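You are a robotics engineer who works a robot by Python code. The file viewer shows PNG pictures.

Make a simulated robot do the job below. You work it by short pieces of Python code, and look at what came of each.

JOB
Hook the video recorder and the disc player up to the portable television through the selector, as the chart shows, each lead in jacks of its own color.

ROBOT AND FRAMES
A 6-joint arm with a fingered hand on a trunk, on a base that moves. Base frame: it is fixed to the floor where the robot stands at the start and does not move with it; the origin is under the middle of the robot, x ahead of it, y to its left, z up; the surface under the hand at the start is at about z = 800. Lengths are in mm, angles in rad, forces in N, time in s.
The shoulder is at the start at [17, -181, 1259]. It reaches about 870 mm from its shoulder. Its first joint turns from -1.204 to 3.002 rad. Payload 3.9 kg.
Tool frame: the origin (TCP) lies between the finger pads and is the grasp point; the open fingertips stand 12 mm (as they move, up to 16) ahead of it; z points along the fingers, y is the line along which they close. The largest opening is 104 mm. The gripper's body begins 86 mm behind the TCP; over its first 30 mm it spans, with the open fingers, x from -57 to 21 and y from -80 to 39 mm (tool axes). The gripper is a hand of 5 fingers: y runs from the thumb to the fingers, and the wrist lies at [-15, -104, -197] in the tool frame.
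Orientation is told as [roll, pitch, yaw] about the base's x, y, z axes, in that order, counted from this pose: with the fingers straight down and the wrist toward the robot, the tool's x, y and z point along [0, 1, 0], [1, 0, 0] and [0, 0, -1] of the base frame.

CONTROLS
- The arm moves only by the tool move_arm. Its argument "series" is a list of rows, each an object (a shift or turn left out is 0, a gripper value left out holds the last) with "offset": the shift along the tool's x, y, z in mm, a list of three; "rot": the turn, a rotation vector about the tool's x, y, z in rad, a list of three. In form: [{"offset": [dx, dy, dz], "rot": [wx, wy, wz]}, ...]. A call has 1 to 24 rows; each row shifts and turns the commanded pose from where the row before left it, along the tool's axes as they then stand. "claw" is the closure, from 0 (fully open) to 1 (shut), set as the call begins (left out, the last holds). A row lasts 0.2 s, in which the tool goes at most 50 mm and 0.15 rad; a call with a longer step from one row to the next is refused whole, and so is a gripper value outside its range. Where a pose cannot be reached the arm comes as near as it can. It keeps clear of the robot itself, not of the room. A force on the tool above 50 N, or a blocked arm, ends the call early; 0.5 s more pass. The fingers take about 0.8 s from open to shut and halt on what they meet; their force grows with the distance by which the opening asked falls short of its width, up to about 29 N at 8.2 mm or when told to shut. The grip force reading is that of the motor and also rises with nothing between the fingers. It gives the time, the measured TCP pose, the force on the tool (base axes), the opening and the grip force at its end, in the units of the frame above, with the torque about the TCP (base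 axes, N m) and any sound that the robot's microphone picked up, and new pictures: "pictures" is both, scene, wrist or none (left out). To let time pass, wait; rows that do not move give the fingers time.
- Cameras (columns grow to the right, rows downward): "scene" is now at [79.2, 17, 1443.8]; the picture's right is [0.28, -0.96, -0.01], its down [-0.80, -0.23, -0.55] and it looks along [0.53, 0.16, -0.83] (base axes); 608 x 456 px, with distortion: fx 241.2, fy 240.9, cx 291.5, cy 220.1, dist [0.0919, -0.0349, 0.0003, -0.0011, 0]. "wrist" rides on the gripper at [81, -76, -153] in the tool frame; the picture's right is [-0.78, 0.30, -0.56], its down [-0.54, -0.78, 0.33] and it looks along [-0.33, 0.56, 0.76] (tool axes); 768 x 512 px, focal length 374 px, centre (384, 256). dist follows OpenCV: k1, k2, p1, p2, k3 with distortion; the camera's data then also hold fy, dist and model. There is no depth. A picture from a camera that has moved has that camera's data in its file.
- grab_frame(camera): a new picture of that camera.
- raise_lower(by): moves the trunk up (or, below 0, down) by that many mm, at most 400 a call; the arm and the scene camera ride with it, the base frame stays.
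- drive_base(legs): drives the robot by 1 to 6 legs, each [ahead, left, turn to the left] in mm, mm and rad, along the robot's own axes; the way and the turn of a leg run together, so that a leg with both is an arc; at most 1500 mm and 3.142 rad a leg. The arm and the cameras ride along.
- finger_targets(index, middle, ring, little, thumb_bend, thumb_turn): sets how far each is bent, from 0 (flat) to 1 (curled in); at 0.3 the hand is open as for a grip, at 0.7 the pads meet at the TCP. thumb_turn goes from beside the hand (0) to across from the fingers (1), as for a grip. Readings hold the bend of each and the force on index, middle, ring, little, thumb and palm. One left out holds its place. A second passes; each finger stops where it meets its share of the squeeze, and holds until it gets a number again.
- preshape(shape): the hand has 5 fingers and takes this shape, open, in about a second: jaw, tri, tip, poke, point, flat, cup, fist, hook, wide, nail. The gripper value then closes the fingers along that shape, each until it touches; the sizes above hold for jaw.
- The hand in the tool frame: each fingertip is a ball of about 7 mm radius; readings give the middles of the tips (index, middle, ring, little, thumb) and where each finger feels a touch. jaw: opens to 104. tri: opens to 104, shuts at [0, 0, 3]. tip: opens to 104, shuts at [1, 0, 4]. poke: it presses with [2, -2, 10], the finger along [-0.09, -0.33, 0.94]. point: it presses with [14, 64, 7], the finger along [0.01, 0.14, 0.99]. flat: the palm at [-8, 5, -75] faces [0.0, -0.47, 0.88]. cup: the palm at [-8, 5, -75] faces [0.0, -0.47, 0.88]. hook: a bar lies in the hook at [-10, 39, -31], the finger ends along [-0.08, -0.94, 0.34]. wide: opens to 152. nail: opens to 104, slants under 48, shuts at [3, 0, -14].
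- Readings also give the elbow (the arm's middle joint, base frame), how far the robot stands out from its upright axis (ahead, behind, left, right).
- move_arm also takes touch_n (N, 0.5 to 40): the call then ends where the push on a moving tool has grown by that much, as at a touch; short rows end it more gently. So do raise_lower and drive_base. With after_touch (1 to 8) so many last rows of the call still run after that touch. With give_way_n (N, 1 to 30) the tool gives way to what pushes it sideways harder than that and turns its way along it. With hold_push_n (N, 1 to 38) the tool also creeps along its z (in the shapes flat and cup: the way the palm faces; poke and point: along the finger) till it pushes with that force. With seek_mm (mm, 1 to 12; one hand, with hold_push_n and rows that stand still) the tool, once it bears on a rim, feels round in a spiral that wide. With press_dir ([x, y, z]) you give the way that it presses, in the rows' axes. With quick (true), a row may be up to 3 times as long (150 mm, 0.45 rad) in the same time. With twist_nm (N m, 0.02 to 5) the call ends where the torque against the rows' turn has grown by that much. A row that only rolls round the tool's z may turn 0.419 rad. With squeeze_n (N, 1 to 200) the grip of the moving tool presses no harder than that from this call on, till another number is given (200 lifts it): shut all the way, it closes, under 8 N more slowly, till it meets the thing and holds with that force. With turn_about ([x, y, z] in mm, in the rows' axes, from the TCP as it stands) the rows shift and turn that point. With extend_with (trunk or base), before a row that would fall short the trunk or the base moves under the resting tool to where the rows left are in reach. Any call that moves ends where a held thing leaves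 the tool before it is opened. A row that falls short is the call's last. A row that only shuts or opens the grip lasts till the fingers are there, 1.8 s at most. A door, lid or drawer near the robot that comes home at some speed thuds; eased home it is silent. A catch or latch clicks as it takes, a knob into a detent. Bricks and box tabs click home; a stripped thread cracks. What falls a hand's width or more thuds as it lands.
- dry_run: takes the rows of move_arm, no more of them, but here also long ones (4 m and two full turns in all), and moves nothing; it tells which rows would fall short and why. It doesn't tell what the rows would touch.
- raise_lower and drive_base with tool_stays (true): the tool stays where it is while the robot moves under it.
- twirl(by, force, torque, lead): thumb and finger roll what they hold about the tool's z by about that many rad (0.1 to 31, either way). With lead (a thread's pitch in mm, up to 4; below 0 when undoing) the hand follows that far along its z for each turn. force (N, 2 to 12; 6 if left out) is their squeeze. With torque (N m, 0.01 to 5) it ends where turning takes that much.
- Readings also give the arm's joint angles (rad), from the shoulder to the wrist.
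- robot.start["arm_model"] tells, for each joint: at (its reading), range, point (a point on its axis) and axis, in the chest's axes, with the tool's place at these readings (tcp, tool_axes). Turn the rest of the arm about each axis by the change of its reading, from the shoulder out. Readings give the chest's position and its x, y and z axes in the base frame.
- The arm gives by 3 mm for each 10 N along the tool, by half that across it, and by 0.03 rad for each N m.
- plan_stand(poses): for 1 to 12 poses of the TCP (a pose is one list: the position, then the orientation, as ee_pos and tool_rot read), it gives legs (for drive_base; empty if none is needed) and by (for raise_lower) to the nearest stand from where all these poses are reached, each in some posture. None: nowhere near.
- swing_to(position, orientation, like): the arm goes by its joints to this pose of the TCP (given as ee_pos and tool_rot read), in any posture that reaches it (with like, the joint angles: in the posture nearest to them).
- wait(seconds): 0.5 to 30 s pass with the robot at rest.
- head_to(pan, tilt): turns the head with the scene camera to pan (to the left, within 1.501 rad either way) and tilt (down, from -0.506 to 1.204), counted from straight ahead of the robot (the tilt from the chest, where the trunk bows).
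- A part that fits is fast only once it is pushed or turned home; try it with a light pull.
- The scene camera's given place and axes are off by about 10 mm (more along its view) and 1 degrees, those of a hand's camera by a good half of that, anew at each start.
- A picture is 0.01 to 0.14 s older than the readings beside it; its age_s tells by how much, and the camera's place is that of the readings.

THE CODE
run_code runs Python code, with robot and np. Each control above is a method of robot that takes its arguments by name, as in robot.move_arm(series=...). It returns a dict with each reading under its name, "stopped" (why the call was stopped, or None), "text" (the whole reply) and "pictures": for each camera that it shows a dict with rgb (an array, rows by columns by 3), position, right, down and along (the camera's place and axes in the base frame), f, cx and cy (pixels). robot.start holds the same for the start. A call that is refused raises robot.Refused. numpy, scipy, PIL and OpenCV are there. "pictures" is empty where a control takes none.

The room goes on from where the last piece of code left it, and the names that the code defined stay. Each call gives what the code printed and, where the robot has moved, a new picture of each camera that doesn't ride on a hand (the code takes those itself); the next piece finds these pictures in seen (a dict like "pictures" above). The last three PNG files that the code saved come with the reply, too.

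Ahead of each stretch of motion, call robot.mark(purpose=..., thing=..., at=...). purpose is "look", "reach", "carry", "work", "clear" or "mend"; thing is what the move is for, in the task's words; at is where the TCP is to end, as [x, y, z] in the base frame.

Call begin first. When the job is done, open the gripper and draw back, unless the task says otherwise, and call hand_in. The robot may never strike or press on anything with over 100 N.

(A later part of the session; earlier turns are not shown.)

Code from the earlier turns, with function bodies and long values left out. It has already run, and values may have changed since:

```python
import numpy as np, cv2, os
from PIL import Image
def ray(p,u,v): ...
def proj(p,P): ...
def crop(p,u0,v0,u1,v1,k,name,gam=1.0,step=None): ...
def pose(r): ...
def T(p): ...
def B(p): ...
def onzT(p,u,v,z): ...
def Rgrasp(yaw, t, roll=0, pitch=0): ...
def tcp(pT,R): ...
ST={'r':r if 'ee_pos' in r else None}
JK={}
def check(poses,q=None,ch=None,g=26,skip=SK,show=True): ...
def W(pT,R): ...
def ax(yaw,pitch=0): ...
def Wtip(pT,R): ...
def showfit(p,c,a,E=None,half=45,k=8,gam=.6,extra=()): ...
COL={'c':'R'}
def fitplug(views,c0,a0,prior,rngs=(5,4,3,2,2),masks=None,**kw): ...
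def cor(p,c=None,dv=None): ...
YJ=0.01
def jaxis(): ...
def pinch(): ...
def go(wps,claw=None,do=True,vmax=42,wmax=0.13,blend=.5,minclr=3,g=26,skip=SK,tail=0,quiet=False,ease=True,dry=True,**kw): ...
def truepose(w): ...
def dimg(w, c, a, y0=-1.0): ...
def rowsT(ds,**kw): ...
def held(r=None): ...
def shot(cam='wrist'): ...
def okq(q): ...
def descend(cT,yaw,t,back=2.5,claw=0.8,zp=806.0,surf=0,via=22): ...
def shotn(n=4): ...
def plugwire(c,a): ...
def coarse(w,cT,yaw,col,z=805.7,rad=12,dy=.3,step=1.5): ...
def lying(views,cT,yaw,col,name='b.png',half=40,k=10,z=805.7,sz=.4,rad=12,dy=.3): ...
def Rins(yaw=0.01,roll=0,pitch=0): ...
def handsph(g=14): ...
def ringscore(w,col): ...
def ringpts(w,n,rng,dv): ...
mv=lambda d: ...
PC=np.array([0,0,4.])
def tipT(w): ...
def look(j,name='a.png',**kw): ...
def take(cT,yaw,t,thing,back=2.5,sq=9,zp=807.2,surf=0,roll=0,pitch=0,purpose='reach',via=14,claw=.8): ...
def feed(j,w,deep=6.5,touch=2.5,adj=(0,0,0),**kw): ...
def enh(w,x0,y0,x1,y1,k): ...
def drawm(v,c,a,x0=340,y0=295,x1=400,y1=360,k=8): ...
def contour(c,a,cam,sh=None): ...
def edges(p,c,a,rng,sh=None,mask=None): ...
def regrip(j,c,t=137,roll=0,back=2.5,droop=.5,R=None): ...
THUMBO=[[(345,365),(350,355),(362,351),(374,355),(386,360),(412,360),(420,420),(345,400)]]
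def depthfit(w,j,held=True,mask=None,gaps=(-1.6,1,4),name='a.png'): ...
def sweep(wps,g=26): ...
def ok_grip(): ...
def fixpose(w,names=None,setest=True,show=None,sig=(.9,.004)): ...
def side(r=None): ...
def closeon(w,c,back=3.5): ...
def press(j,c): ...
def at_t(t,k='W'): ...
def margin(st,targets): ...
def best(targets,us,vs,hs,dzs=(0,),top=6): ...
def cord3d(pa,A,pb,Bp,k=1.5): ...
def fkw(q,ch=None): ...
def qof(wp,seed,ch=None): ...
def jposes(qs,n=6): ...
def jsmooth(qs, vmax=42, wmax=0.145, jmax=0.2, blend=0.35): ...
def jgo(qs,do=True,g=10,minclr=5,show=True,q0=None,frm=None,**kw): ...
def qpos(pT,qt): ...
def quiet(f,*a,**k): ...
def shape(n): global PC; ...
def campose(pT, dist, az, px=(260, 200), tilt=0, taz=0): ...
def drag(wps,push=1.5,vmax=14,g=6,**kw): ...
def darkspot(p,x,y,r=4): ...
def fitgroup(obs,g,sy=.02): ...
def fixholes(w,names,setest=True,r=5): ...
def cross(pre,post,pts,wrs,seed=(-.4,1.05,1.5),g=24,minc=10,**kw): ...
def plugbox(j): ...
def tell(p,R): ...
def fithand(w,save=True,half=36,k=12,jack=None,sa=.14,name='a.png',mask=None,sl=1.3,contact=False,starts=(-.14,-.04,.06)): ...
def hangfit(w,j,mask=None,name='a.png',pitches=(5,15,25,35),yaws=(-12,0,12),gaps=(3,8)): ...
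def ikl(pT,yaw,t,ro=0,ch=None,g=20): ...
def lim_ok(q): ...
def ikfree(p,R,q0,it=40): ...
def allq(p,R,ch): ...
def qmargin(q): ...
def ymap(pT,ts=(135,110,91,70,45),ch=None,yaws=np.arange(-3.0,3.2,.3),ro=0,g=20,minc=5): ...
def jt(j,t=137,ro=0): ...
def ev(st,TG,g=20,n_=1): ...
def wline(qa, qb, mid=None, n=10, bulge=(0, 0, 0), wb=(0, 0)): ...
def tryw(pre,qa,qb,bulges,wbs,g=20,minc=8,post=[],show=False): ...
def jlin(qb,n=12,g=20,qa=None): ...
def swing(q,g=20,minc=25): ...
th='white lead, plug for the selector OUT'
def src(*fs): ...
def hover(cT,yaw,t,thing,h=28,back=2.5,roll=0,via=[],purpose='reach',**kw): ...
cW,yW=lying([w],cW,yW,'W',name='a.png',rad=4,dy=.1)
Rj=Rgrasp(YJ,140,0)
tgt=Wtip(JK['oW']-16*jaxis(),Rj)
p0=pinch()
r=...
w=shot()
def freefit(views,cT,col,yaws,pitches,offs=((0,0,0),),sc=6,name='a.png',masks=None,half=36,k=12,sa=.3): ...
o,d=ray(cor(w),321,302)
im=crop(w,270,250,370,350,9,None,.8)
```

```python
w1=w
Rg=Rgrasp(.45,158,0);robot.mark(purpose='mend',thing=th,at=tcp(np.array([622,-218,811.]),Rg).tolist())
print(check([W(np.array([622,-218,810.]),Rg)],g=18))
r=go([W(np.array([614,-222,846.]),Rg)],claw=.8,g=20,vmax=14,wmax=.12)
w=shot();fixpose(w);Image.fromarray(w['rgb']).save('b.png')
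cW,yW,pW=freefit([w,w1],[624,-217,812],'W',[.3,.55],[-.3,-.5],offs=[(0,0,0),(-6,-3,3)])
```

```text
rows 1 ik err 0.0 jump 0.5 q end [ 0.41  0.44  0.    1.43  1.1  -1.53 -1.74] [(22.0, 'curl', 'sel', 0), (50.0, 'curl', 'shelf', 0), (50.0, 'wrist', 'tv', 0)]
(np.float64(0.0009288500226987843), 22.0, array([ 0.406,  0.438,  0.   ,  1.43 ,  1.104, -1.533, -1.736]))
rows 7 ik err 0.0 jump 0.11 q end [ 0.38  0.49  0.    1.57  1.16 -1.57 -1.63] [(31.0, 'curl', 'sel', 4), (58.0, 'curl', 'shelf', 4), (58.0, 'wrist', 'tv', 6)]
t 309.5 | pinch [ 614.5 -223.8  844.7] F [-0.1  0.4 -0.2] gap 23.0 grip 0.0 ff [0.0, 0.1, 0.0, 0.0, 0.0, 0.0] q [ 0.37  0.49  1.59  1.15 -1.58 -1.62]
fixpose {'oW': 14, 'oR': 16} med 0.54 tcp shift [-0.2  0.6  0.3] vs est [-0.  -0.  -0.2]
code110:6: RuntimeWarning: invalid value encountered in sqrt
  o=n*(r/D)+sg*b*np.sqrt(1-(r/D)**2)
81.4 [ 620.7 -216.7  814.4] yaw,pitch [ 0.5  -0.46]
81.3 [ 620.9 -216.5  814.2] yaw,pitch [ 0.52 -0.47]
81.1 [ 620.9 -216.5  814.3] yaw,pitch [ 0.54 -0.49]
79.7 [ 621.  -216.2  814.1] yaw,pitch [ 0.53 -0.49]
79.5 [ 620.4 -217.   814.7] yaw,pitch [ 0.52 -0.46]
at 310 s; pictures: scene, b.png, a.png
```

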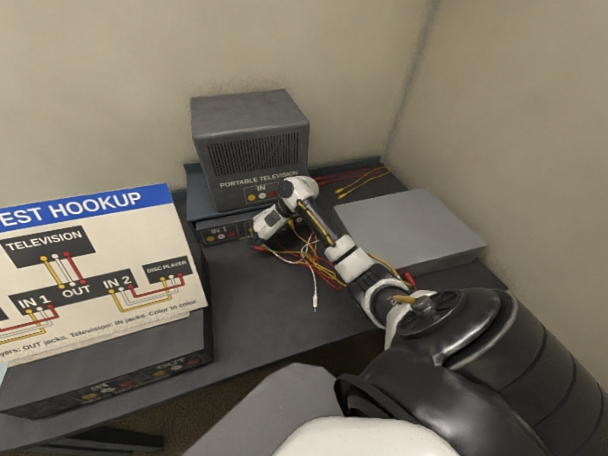

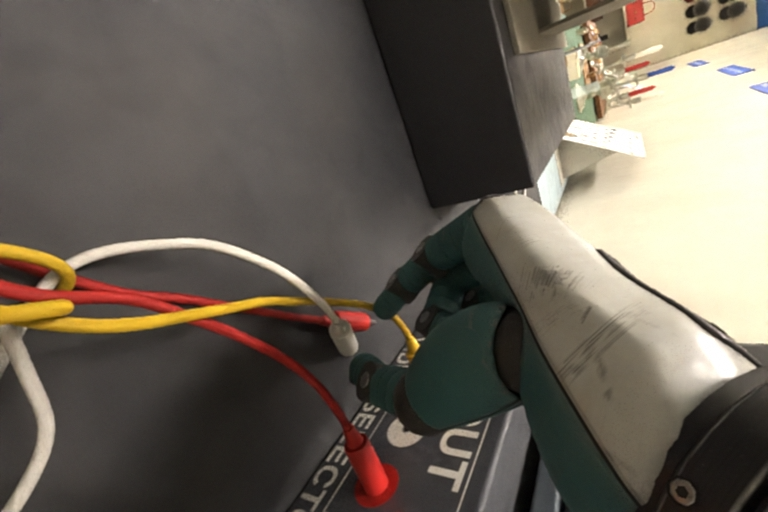

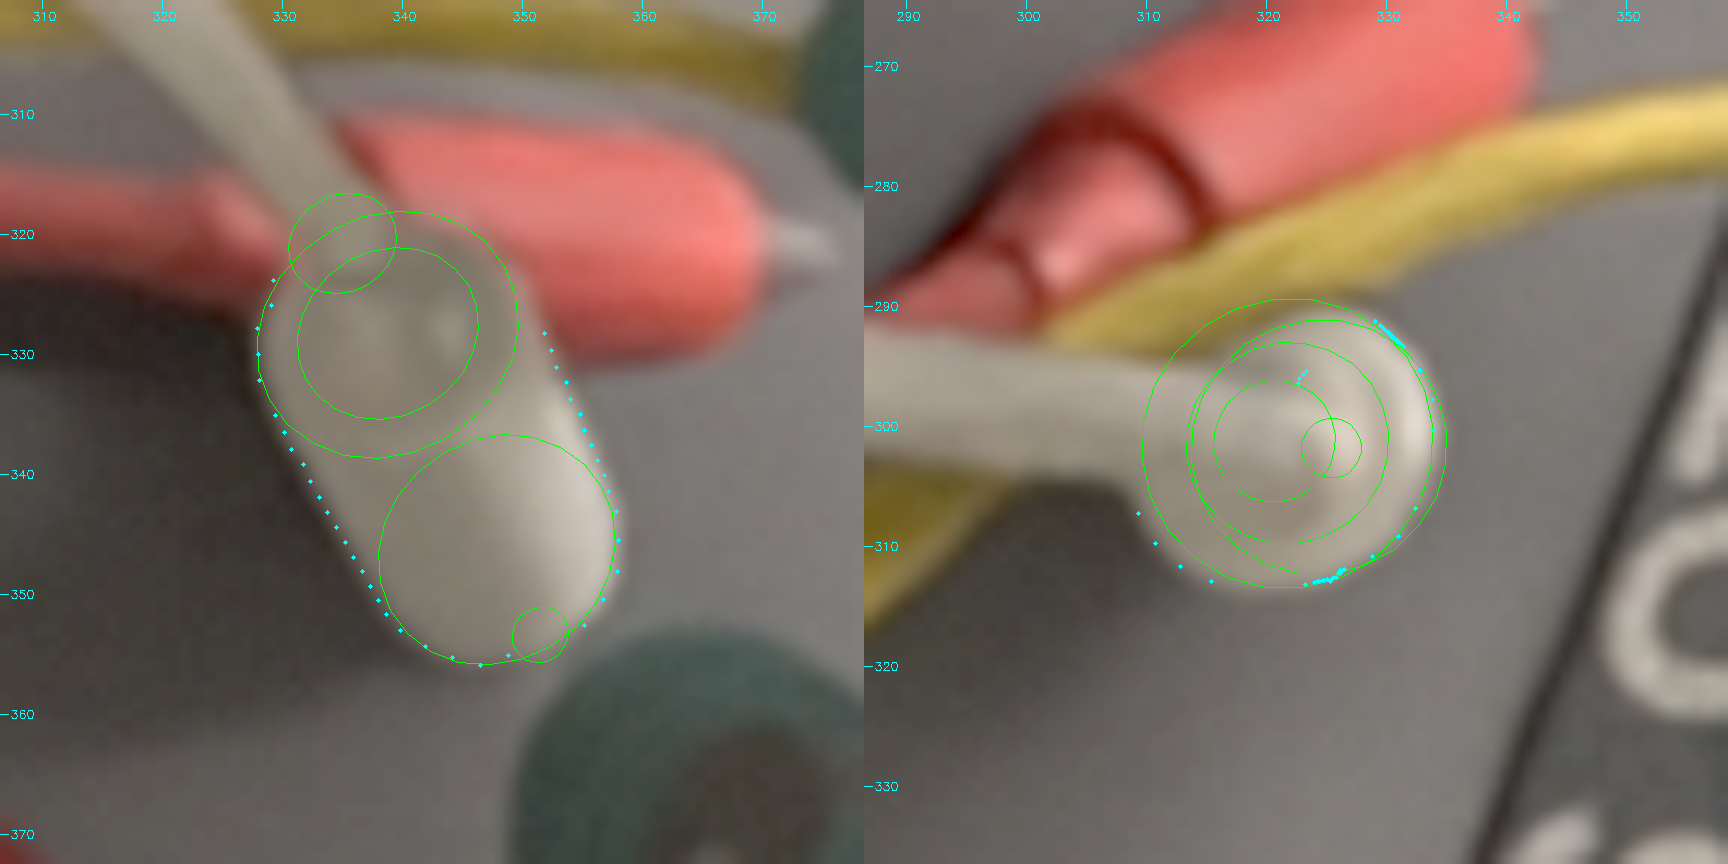

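```python
cR,yR=lying([w,w1],[618,-200,806],.9,'R',name='a.png',rad=12)
def tri2(pa,ua,pb,poly):
    ca,cb=cor(pa),cor(pb);poly=np.array(poly,float);ts=np.linspace(0,len(poly)-1,300);Bd=np.c_[np.interp(ts,range(len(poly)),poly[:,0]),np.interp(ts,range(len(poly)),poly[:,1])]
    for x,y in ua:
        o,d=ray(ca,x,y);X=o+d*np.arange(40,420,.5)[:,None];X=X[X[:,2]>798];D=np.linalg.norm(proj(cb,X)[:,None]-Bd[None],axis=2).min(1);i=D.argmin();print((x,y),T(X[i]).round(0),D[i].round(1))
tri2(w1,[(255,340),(280,318),(305,295),(330,283),(350,276),(370,274),(385,280)],w,[(150,322),(200,314),(240,305),(270,301),(300,301),(330,303),(360,305),(385,311),(402,323)])
```

```text
lying [ 620.7 -199.   805.8] yaw 0.963 pitch 0.016 n [36, 39]
(255, 340) [ 569. -264.  829.] 0.4
(280, 318) [ 576. -251.  828.] 0.1
(305, 295) [ 588. -233.  826.] 0.2
(330, 283) [ 597. -219.  829.] 0.3
(350, 276) [ 606. -208.  832.] 0.2
(370, 274) [ 617. -198.  837.] 0.2
(385, 280) [ 625. -196.  843.] 1.3
at 310 s; pictures: a.png
```

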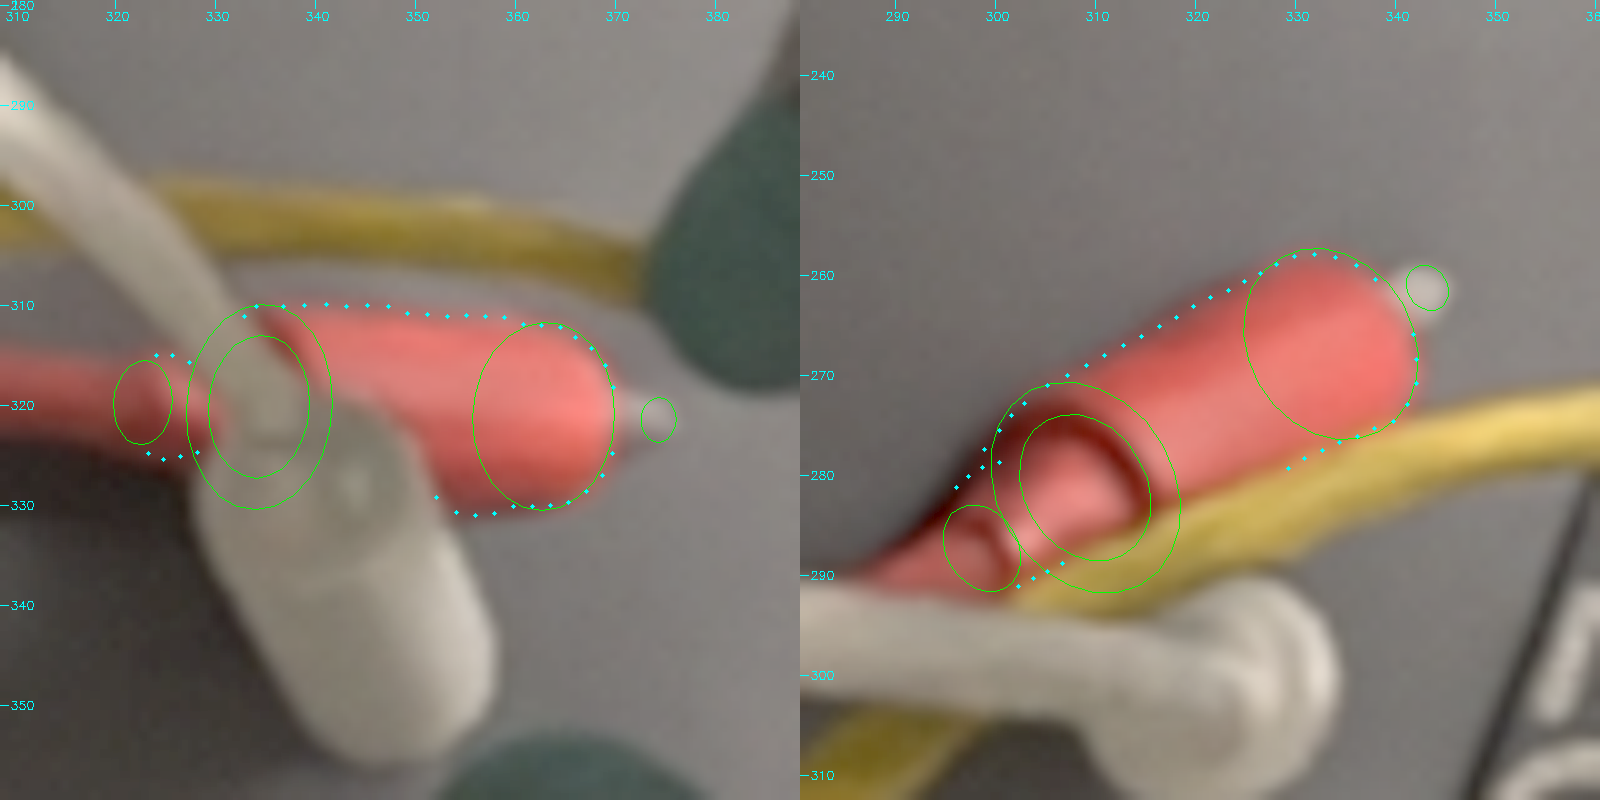

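```python
Rg=Rgrasp(.52,163,0);aW=ax(yW,pW);gp=cW-5.5*aW;print(gp.round(1))
r=go([W(np.array([627,-220,836.]),Rg),W(gp+[5,1,6],Rg),W(gp,Rg)],claw=.83,g=17,vmax=7,wmax=.08,tail=1,minclr=2)
w=shot();fixpose(w);Image.fromarray(w['rgb']).save('b.png')
cW2,yW2,pW2=freefit([w],cW,'W',[yW],[pW],masks=[THUMBO],sc=2,sa=.12)
p,R=truepose(w);print('pinch',T(p+R@PC).round(1),'rel',(R.T@(B(cW2)-p)-PC).round(1))
```

```text
[ 616.4 -219.1  816.9]
rows 7 ik err 0.0 jump 0.08 q end [ 0.48  0.42  0.    1.36  1.08 -1.67 -1.75] [(15.0, 'curl', 'sel', 2), (20.0, 'wrist', 'tv', 3), (43.0, 'curl', 'shelf', 2)]
t 311.5 | pinch [ 617.5 -217.8  818.2] F [2.  0.4 4.1] gap 20.0 grip 0.1 ff [2.9, 0.1, 0.0, 0.1, 0.0, 0.1] q [ 0.48  0.41  1.39  1.08 -1.68 -1.73]
   >> touch: [[1.0, 18.6, 12.3], -, -, -, -]
fixpose {'oW': 21, 'oR': 8} med 0.76 tcp shift [-0.8  1.   0.1] vs est [-0.1  1.7  0.9]
36.8 [ 620.6 -217.1  814.2] yaw,pitch [ 0.34 -0.32]
pinch [ 616.7 -216.8  818.3] rel [-1.9 -2.2  4.8]
at 311 s; pictures: scene, b.png, a.png
```

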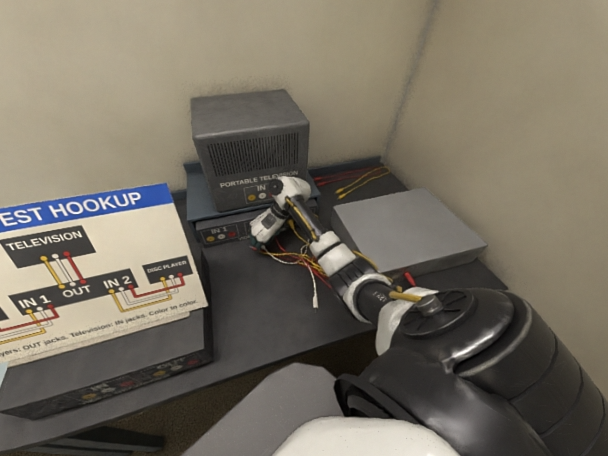

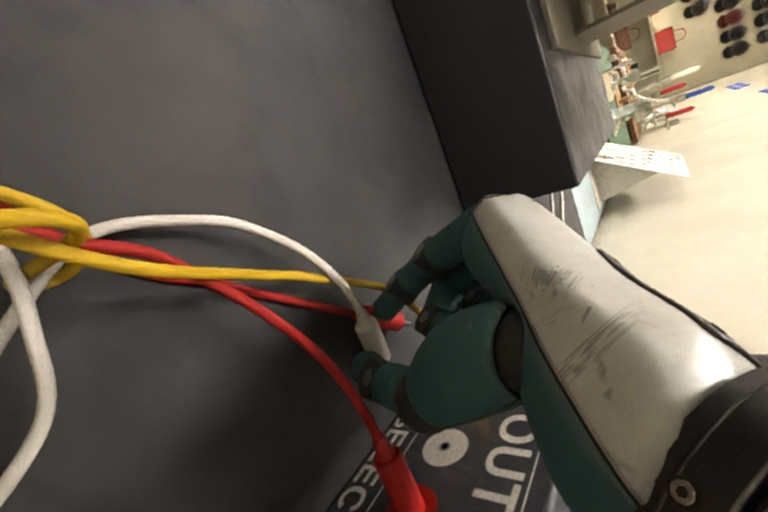

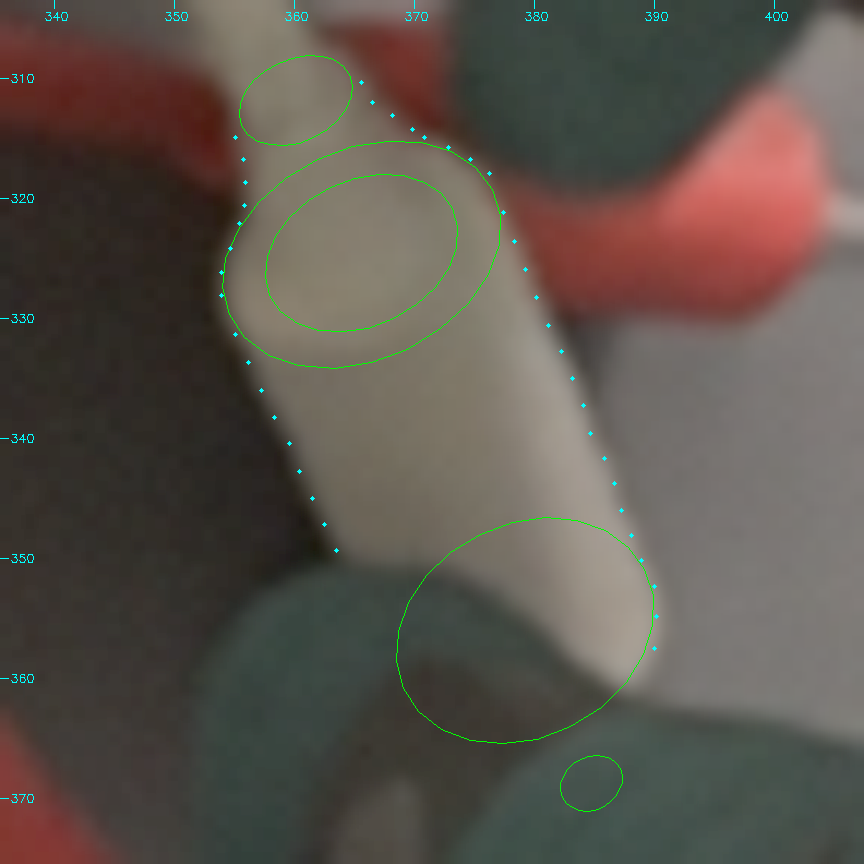

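```python
ST['est']=pose(ST['r'])
r=rowsT([[.5,-4,2.5],[1.5,-5,0],[1.5,-5,-2],[0,-1.5,-3],[0,0,-2.5],[0,0,0]])
w=shot();fixpose(w);Image.fromarray(w['rgb']).save('b.png')
p,R=truepose(w);c0=T(p+R@(PC+[-2,4,1]))
cW2,yW2,pW2=freefit([w],c0,'W',[0.1,.4],[-.2,-.45],masks=[THUMBO],sc=3,sa=.2)
print('pinch',T(p+R@PC).round(1),'rel',(R.T@(B(cW2)-p)-PC).round(1),dimg(w,B(cW2),B(ax(yW2,pW2)),y0=3.5))
```

```text
t 313.1 | pinch [ 620.2 -233.5  813.6] F [-0.9  3.8  4.8] gap 17.0 grip 0.1 ff [0.6, 0.0, 0.0, 0.0, 0.1, 0.1] q [ 0.48  0.44  1.35  1.1  -1.67 -1.77]
   >> touch: [[-2.9, 13.4, 9.6], -, -, -, -]
fixpose {'oW': 9, 'oR': 18} med 0.5 tcp shift [-1.2  0.9 -0.2] vs est [-2.   0.8  0.2]
19.7 [ 618.2 -229.7  810.8] yaw,pitch [ 0.46 -0.54]
14.2 [ 618.3 -229.9  811.2] yaw,pitch [ 0.03 -0.21]
10.7 [ 620.5 -229.2  812.6] yaw,pitch [ 0.48 -0.35]
10.5 [ 615.7 -228.4  811.4] yaw,pitch [ 0.16 -0.48]
pinch [ 619.  -232.6  813.4] rel [0.  2.8 2.7] (2.2, 3.1)
at 313 s; pictures: scene, b.png, a.png
```

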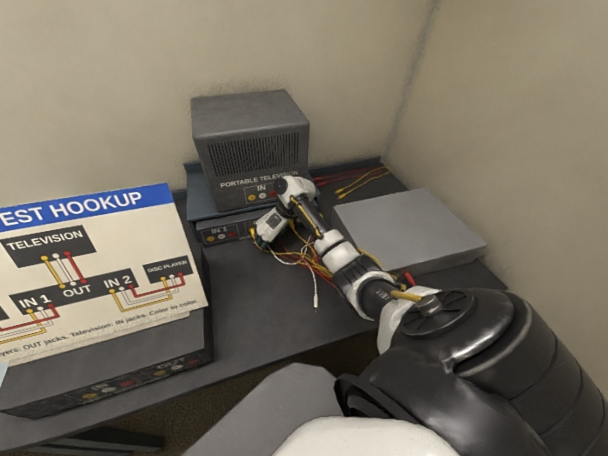

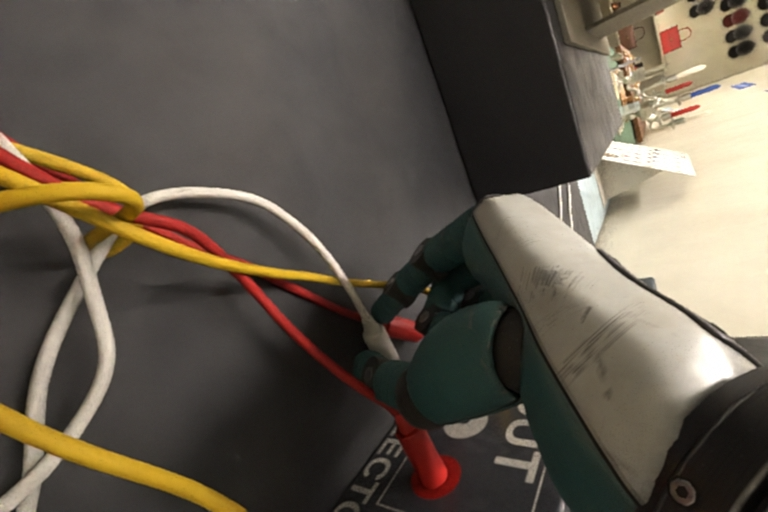

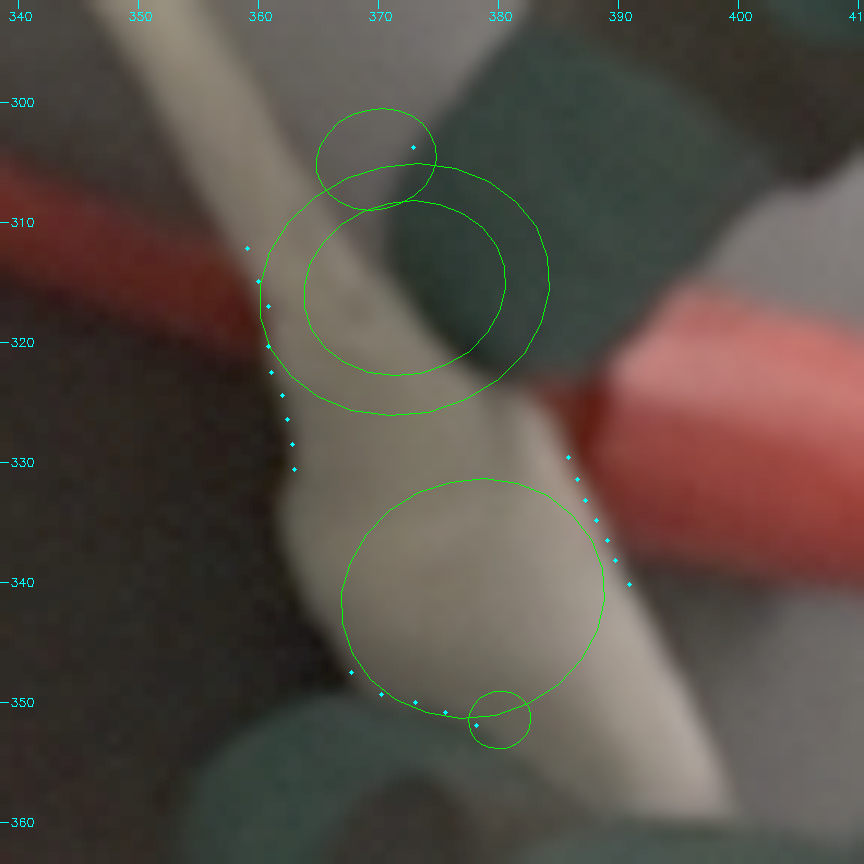

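```python
ST['est']=pose(ST['r'])
r=rowsT([[0,2.5,3.5]])
w=shot();fixpose(w);Image.fromarray(w['rgb']).save('b.png')
p,R=truepose(w);c0=T(p+R@(PC+[-9,3,11]))
cW2,yW2,pW2=freefit([w],c0,'W',[0.1,.4],[-.05,-.3],offs=[(0,0,0),(4,0,-2),(-3,0,0)],masks=[THUMBO],sc=4,sa=.2)
print('pinch',T(p+R@PC).round(1),'rel',(R.T@(B(cW2)-p)-PC).round(1))
```

```text
t 314.0 | pinch [ 619.7 -230.5  815.7] F [-0.3  3.1  1.1] gap 19.3 grip 0.1 ff [0.1, 0.1, 0.1, 0.1, 0.0, 0.0] q [ 0.48  0.44  1.36  1.09 -1.68 -1.76]
fixpose {'oW': 11, 'oR': 20} med 0.51 tcp shift [-1.2  0.9 -0.3] vs est [-1.7  1.4 -1.7]
37.0 [ 631.  -224.3  806.6] yaw,pitch [ 0.12 -0.13]
36.5 [ 630.2 -223.9  806.3] yaw,pitch [ 0.22 -0.23]
36.0 [ 632.1 -222.6  804.8] yaw,pitch [ 0.1  -0.11]
36.0 [ 631.9 -222.4  804.6] yaw,pitch [ 0.15 -0.16]
36.0 [ 632.  -222.3  804.6] yaw,pitch [ 0.14 -0.15]
pinch [ 618.4 -229.6  815.4] rel [-10.4  -1.8  12.3]
at 314 s; pictures: scene, b.png, a.png
```

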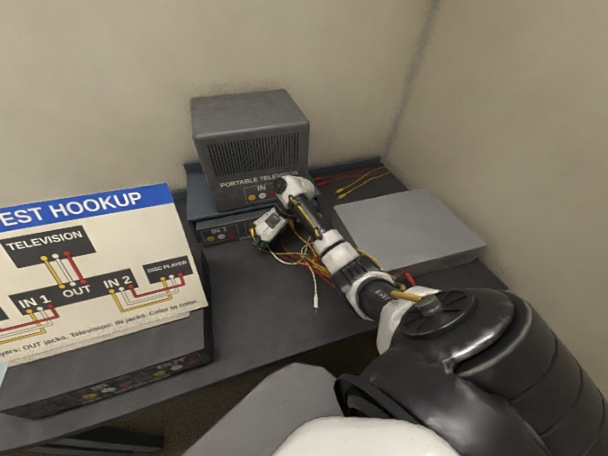

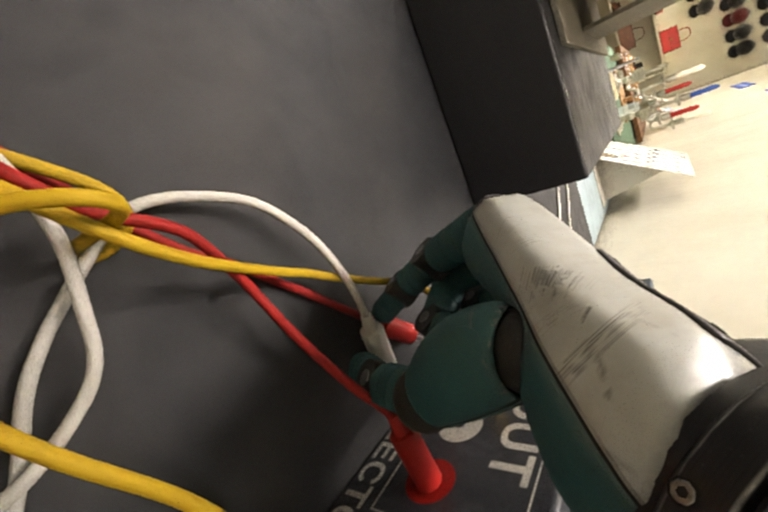

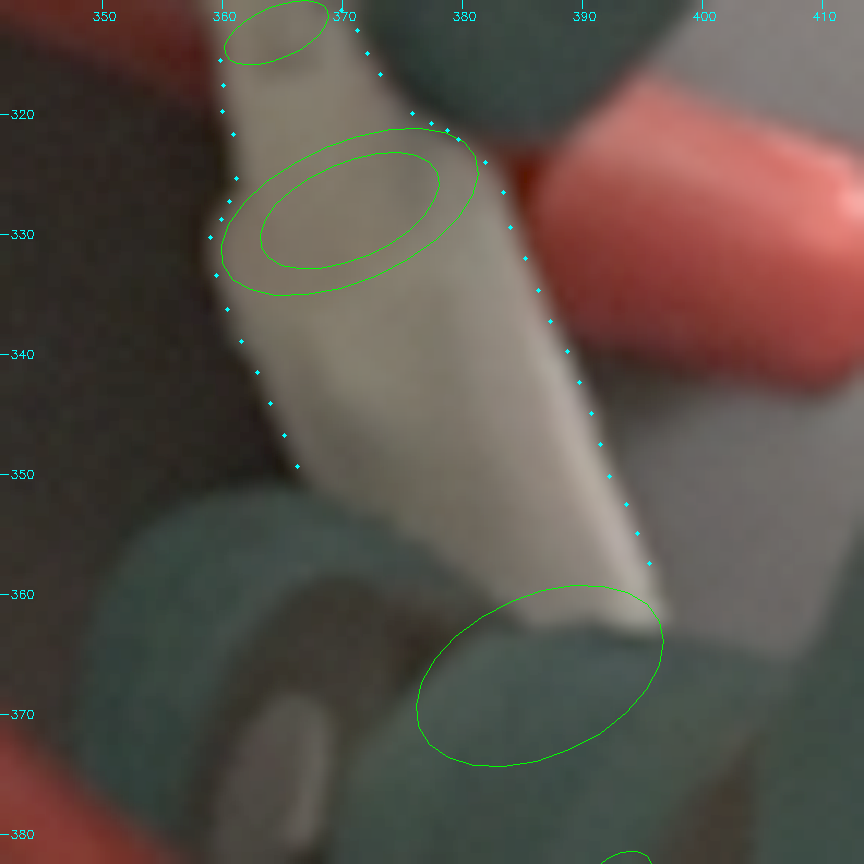

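```python
def onplane(w,uv,P0,yaw):
    o,d=ray(cor(w),*uv);o,d=T(o),T(d);n=np.array([-np.sin(yaw),np.cos(yaw),0]);return o+d*((np.array(P0)-o)@n)/(d@n)
cW2,yW2,pW2=freefit([w],[630,-225,807.8],'W',[0.12],[-.15],masks=[THUMBO],sc=.8,sa=.1,name=None)
P0=cW2-22.7*ax(yW2,pW2);print(P0.round(1),proj(cor(w),B(P0)))
for yw in (.1,.3,.5): print(yw,[onplane(w,uv,P0,yw).round(0).tolist() for uv in [(357,300),(350,289),(340,275),(320,252)]])
cR,yR=lying([w],[626,-205,806],.8,'R',name=None,rad=10)
Image.fromarray(crop(w,280,230,440,370,7,None,.7)).save('a.png')
```

```text
36.0 [ 630.3 -225.3  807.7] yaw,pitch [ 0.14 -0.15]
[ 608.1 -228.4  811. ] [[364.575 313.259]]
0.1 [[600.0, -229.0, 810.0], [593.0, -230.0, 810.0], [585.0, -231.0, 808.0], [570.0, -232.0, 802.0]]
0.3 [[599.0, -231.0, 812.0], [592.0, -233.0, 813.0], [583.0, -236.0, 813.0], [569.0, -240.0, 812.0]]
0.5 [[598.0, -234.0, 815.0], [590.0, -238.0, 818.0], [581.0, -243.0, 821.0], [567.0, -251.0, 823.0]]
lying [ 637.8 -196.7  806. ] yaw 0.876 pitch -0.032 n [36]
at 314 s; pictures: a.png
```

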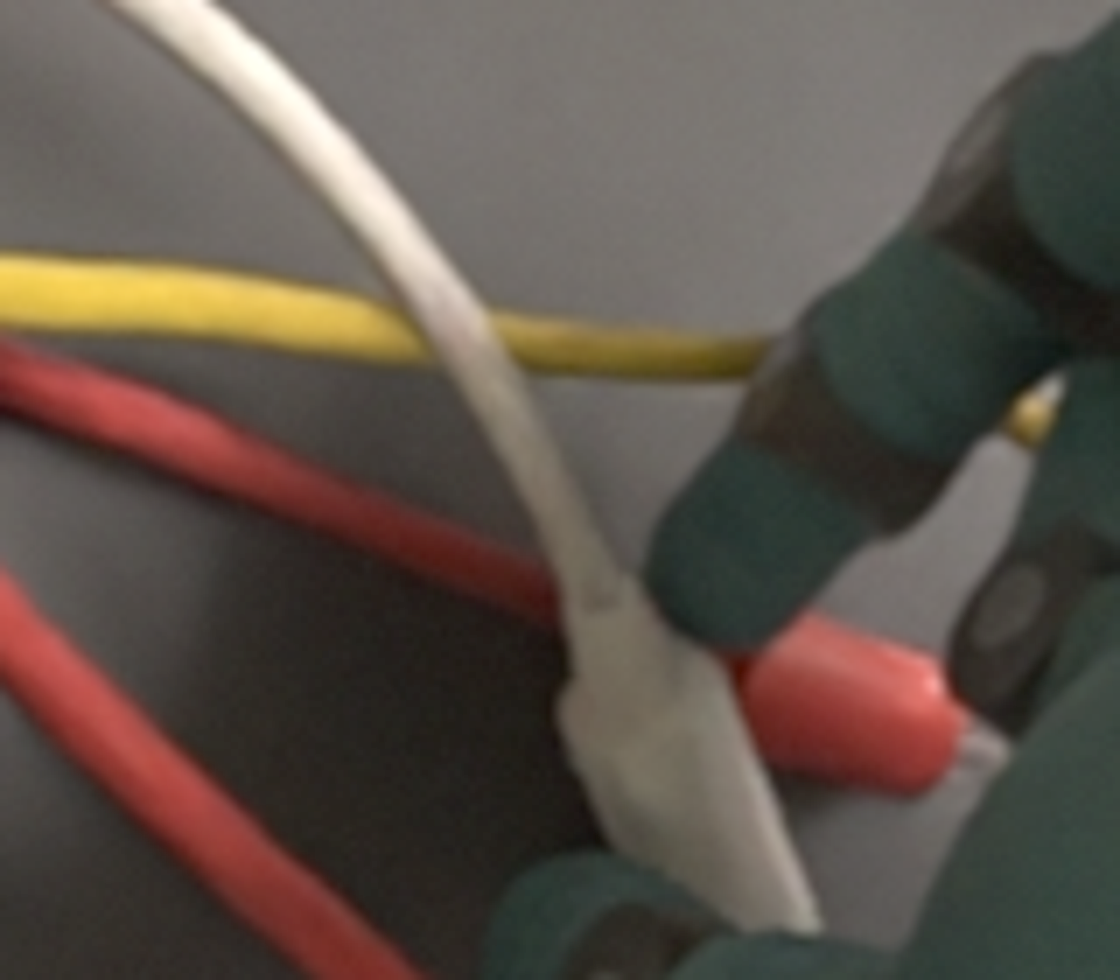

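```python
w1=w;ST['est']=pose(ST['r']);p0=pinch()
Rg=Rgrasp(.75,145,0);robot.mark(purpose='mend',thing=th,at=tcp(np.array([570,-250,815.]),Rg).tolist())
r=go([W(p0+[-3,5,36],Rgrasp(.52,160)),W(np.array([572,-245,856.]),Rg)],claw=.8,g=18,vmax=18,wmax=.1,tail=1)
w=shot();fixpose(w);s=shot('scene')
Image.fromarray(crop(w,60,120,500,460,3,None,.8)).save('a.png');Image.fromarray(crop(w1,60,120,500,460,3,None,.8)).save('b.png')
```

```text
rows 7 ik err 0.0 jump 0.1 q end [ 0.18  0.71  0.    1.71  1.51 -1.46 -1.98] [(21.0, 'curl', 'sel', 0), (27.0, 'wrist', 'tv', 0), (49.0, 'curl', 'shelf', 0), (54.0, 'cam', 'disc', 6)]
t 316.2 | pinch [ 572.4 -247.1  855.4] F [ 0.5 -0.4  0.4] gap 21.9 grip 0.1 ff [0.0, 0.0, 0.1, 0.1, 0.0, 0.0] q [ 0.18  0.71  1.73  1.51 -1.45 -1.97]
fixpose {'oY': 20, 'oW': 17} med 0.59 tcp shift [-0.4  0.4 -0.1] vs est [-0.3 -0.2 -0.2]
at 316 s; pictures: scene, a.png, b.png
```

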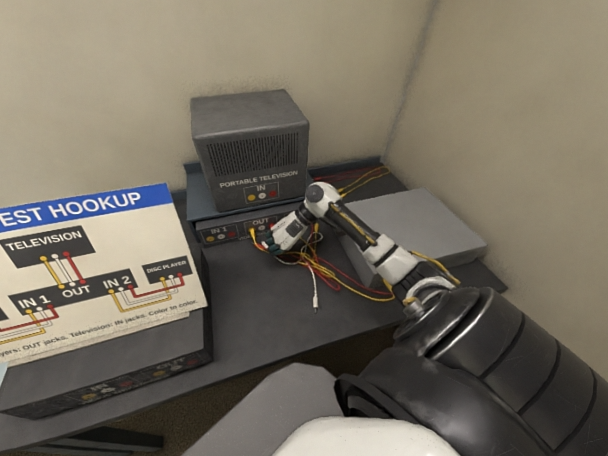

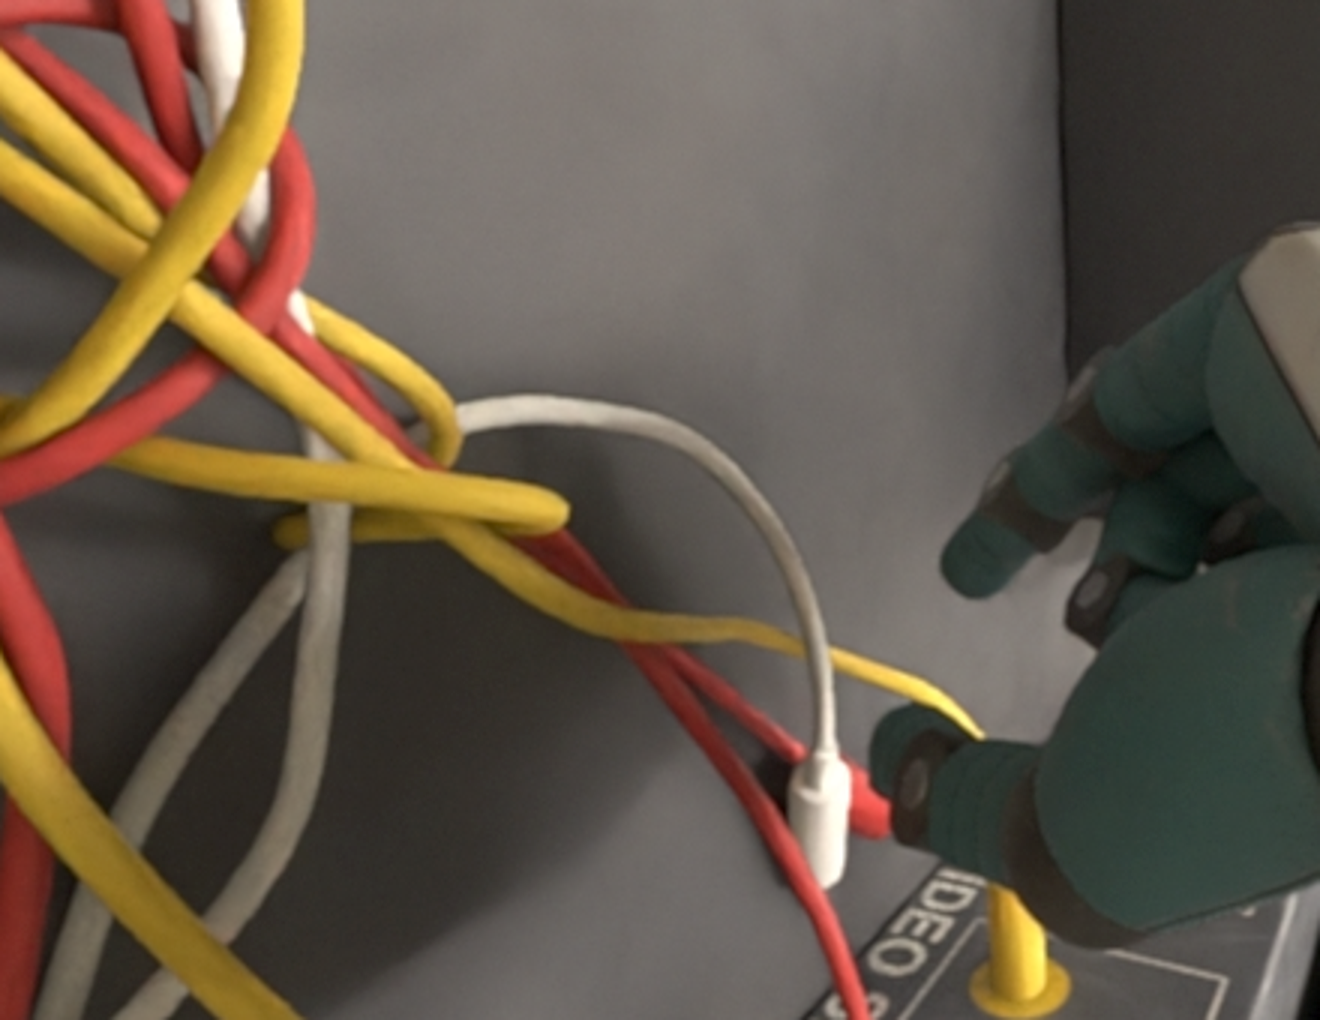

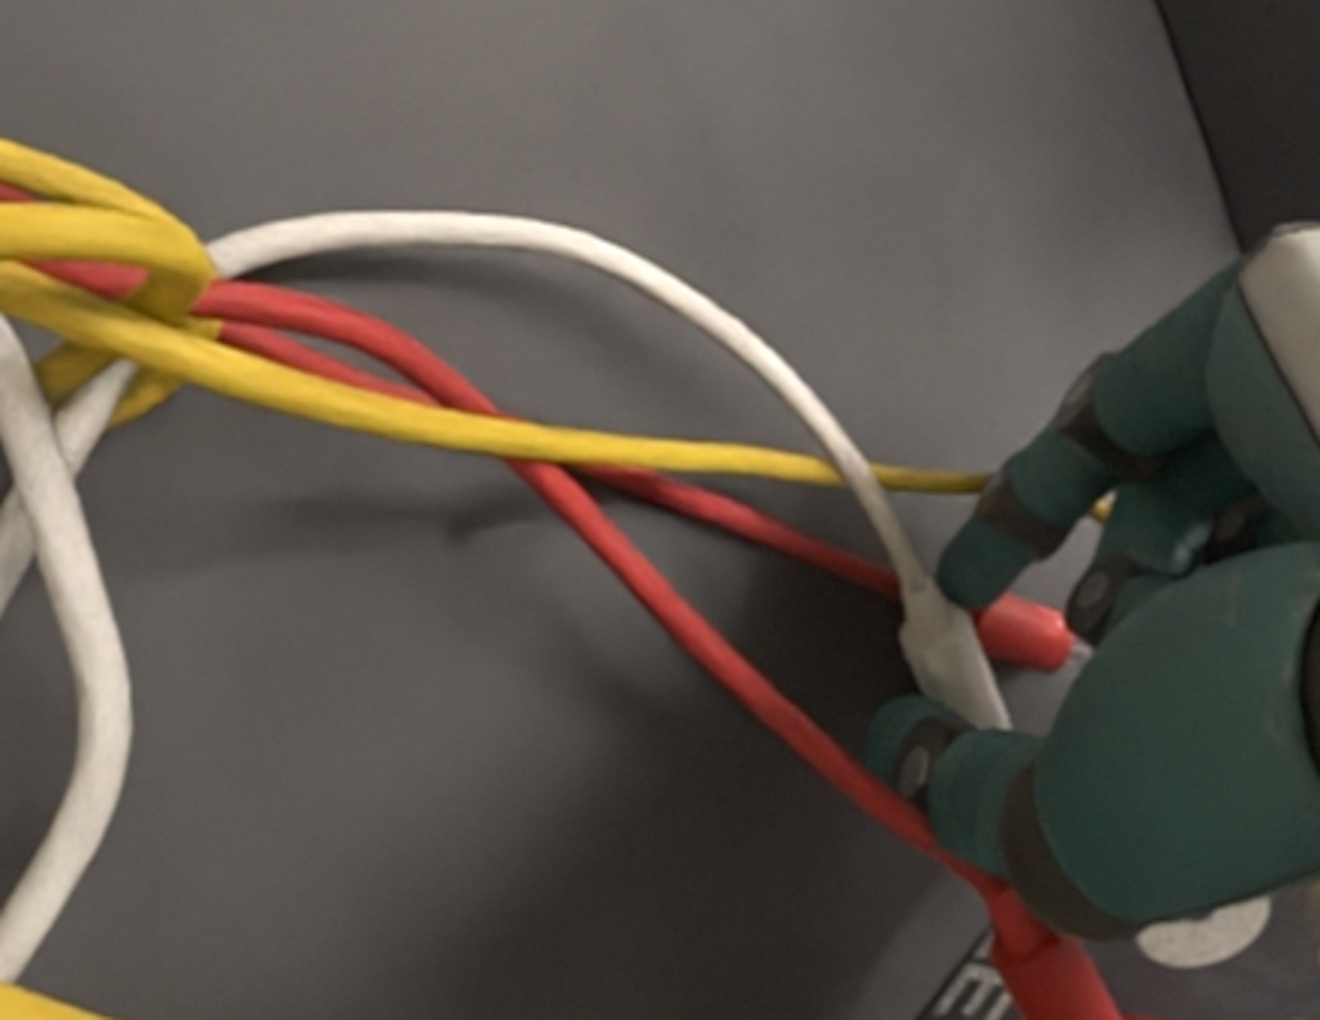

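```python
def cp3(L,x0=60,y0=120,k=3): return [(x0+(x+.5)/k-.5,y0+(y+.5)/k-.5) for x,y in L]
Aw=cp3([(470,416),(530,406),(590,412),(660,427),(720,468),(765,520),(800,590),(820,670),(826,745)])
Bw=cp3([(215,258),(300,232),(400,224),(500,228),(580,243),(660,284),(740,338),(800,400),(860,480),(900,550),(920,595)])
tri2(w,[(round(x,1),round(y,1)) for x,y in Aw],w1,Bw)
print([onzT(w,x,y,802).round(0).tolist() for x,y in cp3([(670,655),(740,712),(800,757)])])
cW2,yW2,pW2=freefit([w],[628,-225,809],'W',[0.14],[-.2,-.35],masks=[THUMBO],sc=2,sa=.15,name='a.png')
```

```text
(216.3, 258.3) [ 527. -301.  809.] 0.3
(236.3, 255.0) [ 527. -288.  806.] 0.2
(256.3, 257.0) [ 530. -273.  804.] 0.1
(279.7, 262.0) [ 535. -256.  803.] 3.6
(299.7, 275.7) [ 538. -275.  831.] 5.4
(314.7, 293.0) [ 542. -287.  848.] 0.1
(326.3, 316.3) [ 561. -262.  835.] 0.1
(333.0, 343.0) [ 578. -252.  832.] 0.1
(335.0, 368.0) [ 596. -244.  827.] 0.0
[[578.0, -256.0, 802.0], [596.0, -237.0, 802.0], [614.0, -217.0, 802.0]]
41.0 [ 625.4 -223.1  809.6] yaw,pitch [ 0.26 -0.3 ]
37.8 [ 625.9 -223.3  809.6] yaw,pitch [ 0.33 -0.32]
at 316 s; pictures: a.png
```

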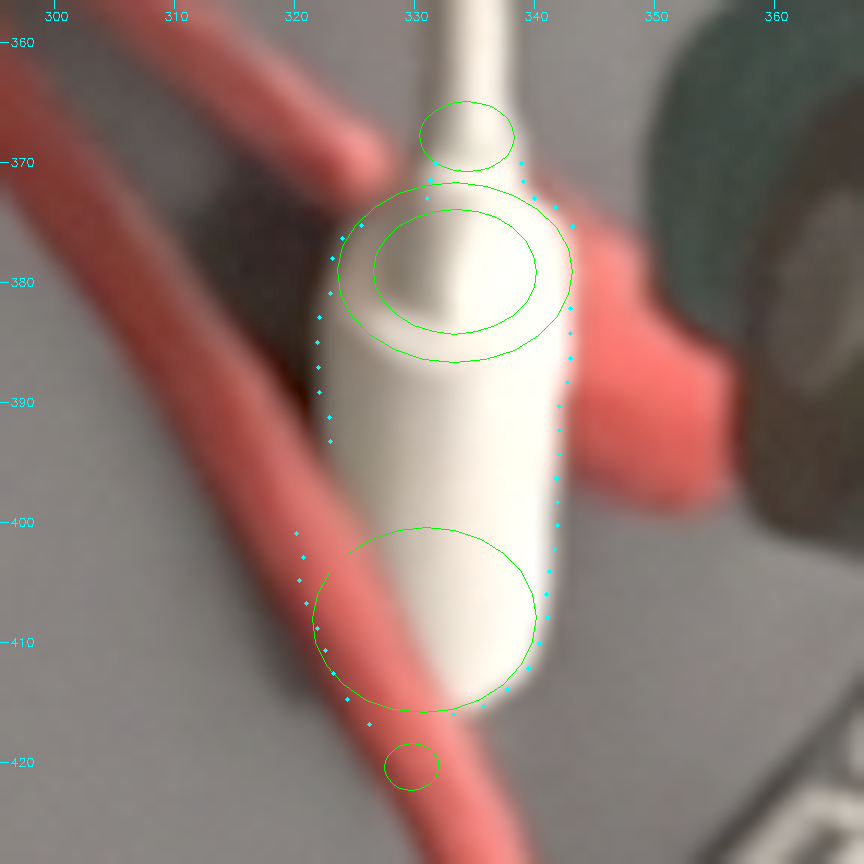

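```python
print(T(cor(w)['position']).round(0))
for uv in Aw:
    o,d=ray(cor(w),*uv);print(np.round(uv),[ (onzT(w,*uv,z)[:2].round(0).tolist()) for z in (802,810,818,826)])
im=np.ascontiguousarray(crop(s,255,225,325,285,16,None,.8))
for uv in Aw:
    for z,col in ((802,(0,255,255)),(810,(0,255,0)),(818,(255,0,255)),(826,(0,0,255))):
        x,y=proj(cor(s),B(onzT(w,*uv,z)))[0];cv2.circle(im,(int((x-255+.5)*16),int((y-225+.5)*16)),4,col,-1)
for j in ('oY','oW','oR','i1R'):
    x,y=proj(cor(s),B(JK[j]))[0];cv2.drawMarker(im,(int((x-255+.5)*16),int((y-225+.5)*16)),(0,255,255))
Image.fromarray(im).save('a.png')
```

```text
[ 507. -411.  939.]
[216. 258.] [[528.0, -295.0], [527.0, -302.0], [525.0, -309.0], [524.0, -315.0]]
[236. 255.] [[528.0, -284.0], [527.0, -291.0], [525.0, -299.0], [524.0, -306.0]]
[256. 257.] [[531.0, -271.0], [529.0, -279.0], [528.0, -287.0], [526.0, -296.0]]
[280. 262.] [[536.0, -254.0], [534.0, -264.0], [532.0, -273.0], [531.0, -282.0]]
[300. 276.] [[546.0, -238.0], [544.0, -248.0], [542.0, -258.0], [539.0, -269.0]]
[315. 293.] [[560.0, -225.0], [557.0, -236.0], [553.0, -247.0], [550.0, -257.0]]
[326. 316.] [[578.0, -214.0], [574.0, -225.0], [569.0, -237.0], [565.0, -248.0]]
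[333. 343.] [[598.0, -208.0], [593.0, -220.0], [587.0, -231.0], [582.0, -243.0]]
[335. 368.] [[616.0, -207.0], [610.0, -219.0], [603.0, -231.0], [597.0, -243.0]]
at 316 s; pictures: a.png
```

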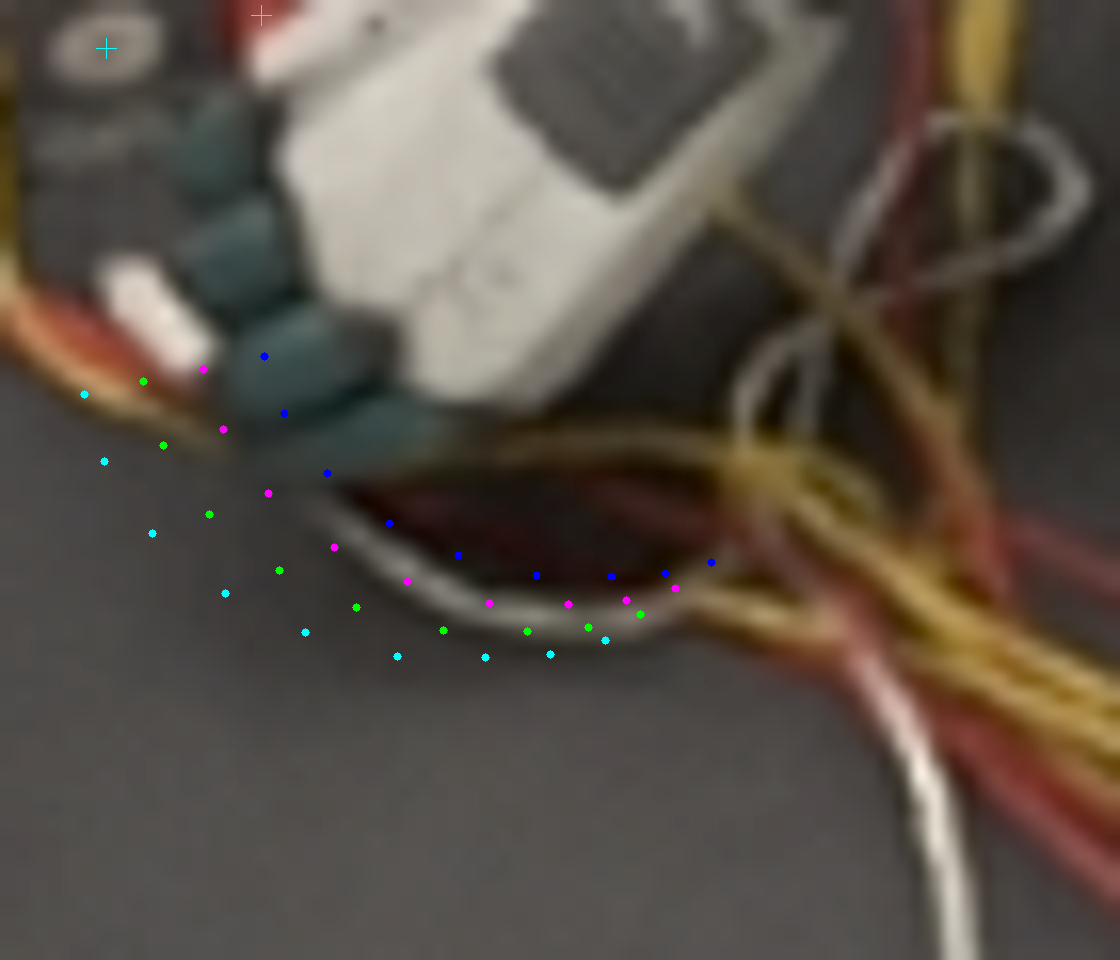

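```python
Rg=Rgrasp(.65,140,0);gp=np.array([547,-254.5,814.])
robot.mark(purpose='mend',thing=th,at=tcp(gp,Rg).tolist())
r=go([W(gp+[-2,1,26],Rg),W(gp,Rg)],claw=.8,g=20,vmax=14,tail=1)
w=shot();Image.fromarray(crop(w,200,200,480,420,4,None,.8)).save('a.png')
p,R=pose(w['r']);print(proj(cor(w),p+R@PC))
```

```text
rows 6 ik err 0.0 jump 0.11 q end [-0.03  0.75  0.    1.78  1.55 -1.17 -2.05] [(32.0, 'cam', 'disc', 5), (55.0, 'palm', 'table', 5), (91.0, 'curl', 'sel', 0), (103.0, 'cam', 'p_dY', 5)]
t 317.6 | pinch [ 545.6 -253.7  812.9] F [-0.3 -0.4  0.3] gap 21.9 grip 0.0 ff [0.0, 0.0, 0.1, 0.0, 0.1, 0.0] q [-0.04  0.75  1.8   1.53 -1.17 -2.03]
[[378.151 330.325]]
at 318 s; pictures: scene, a.png
```

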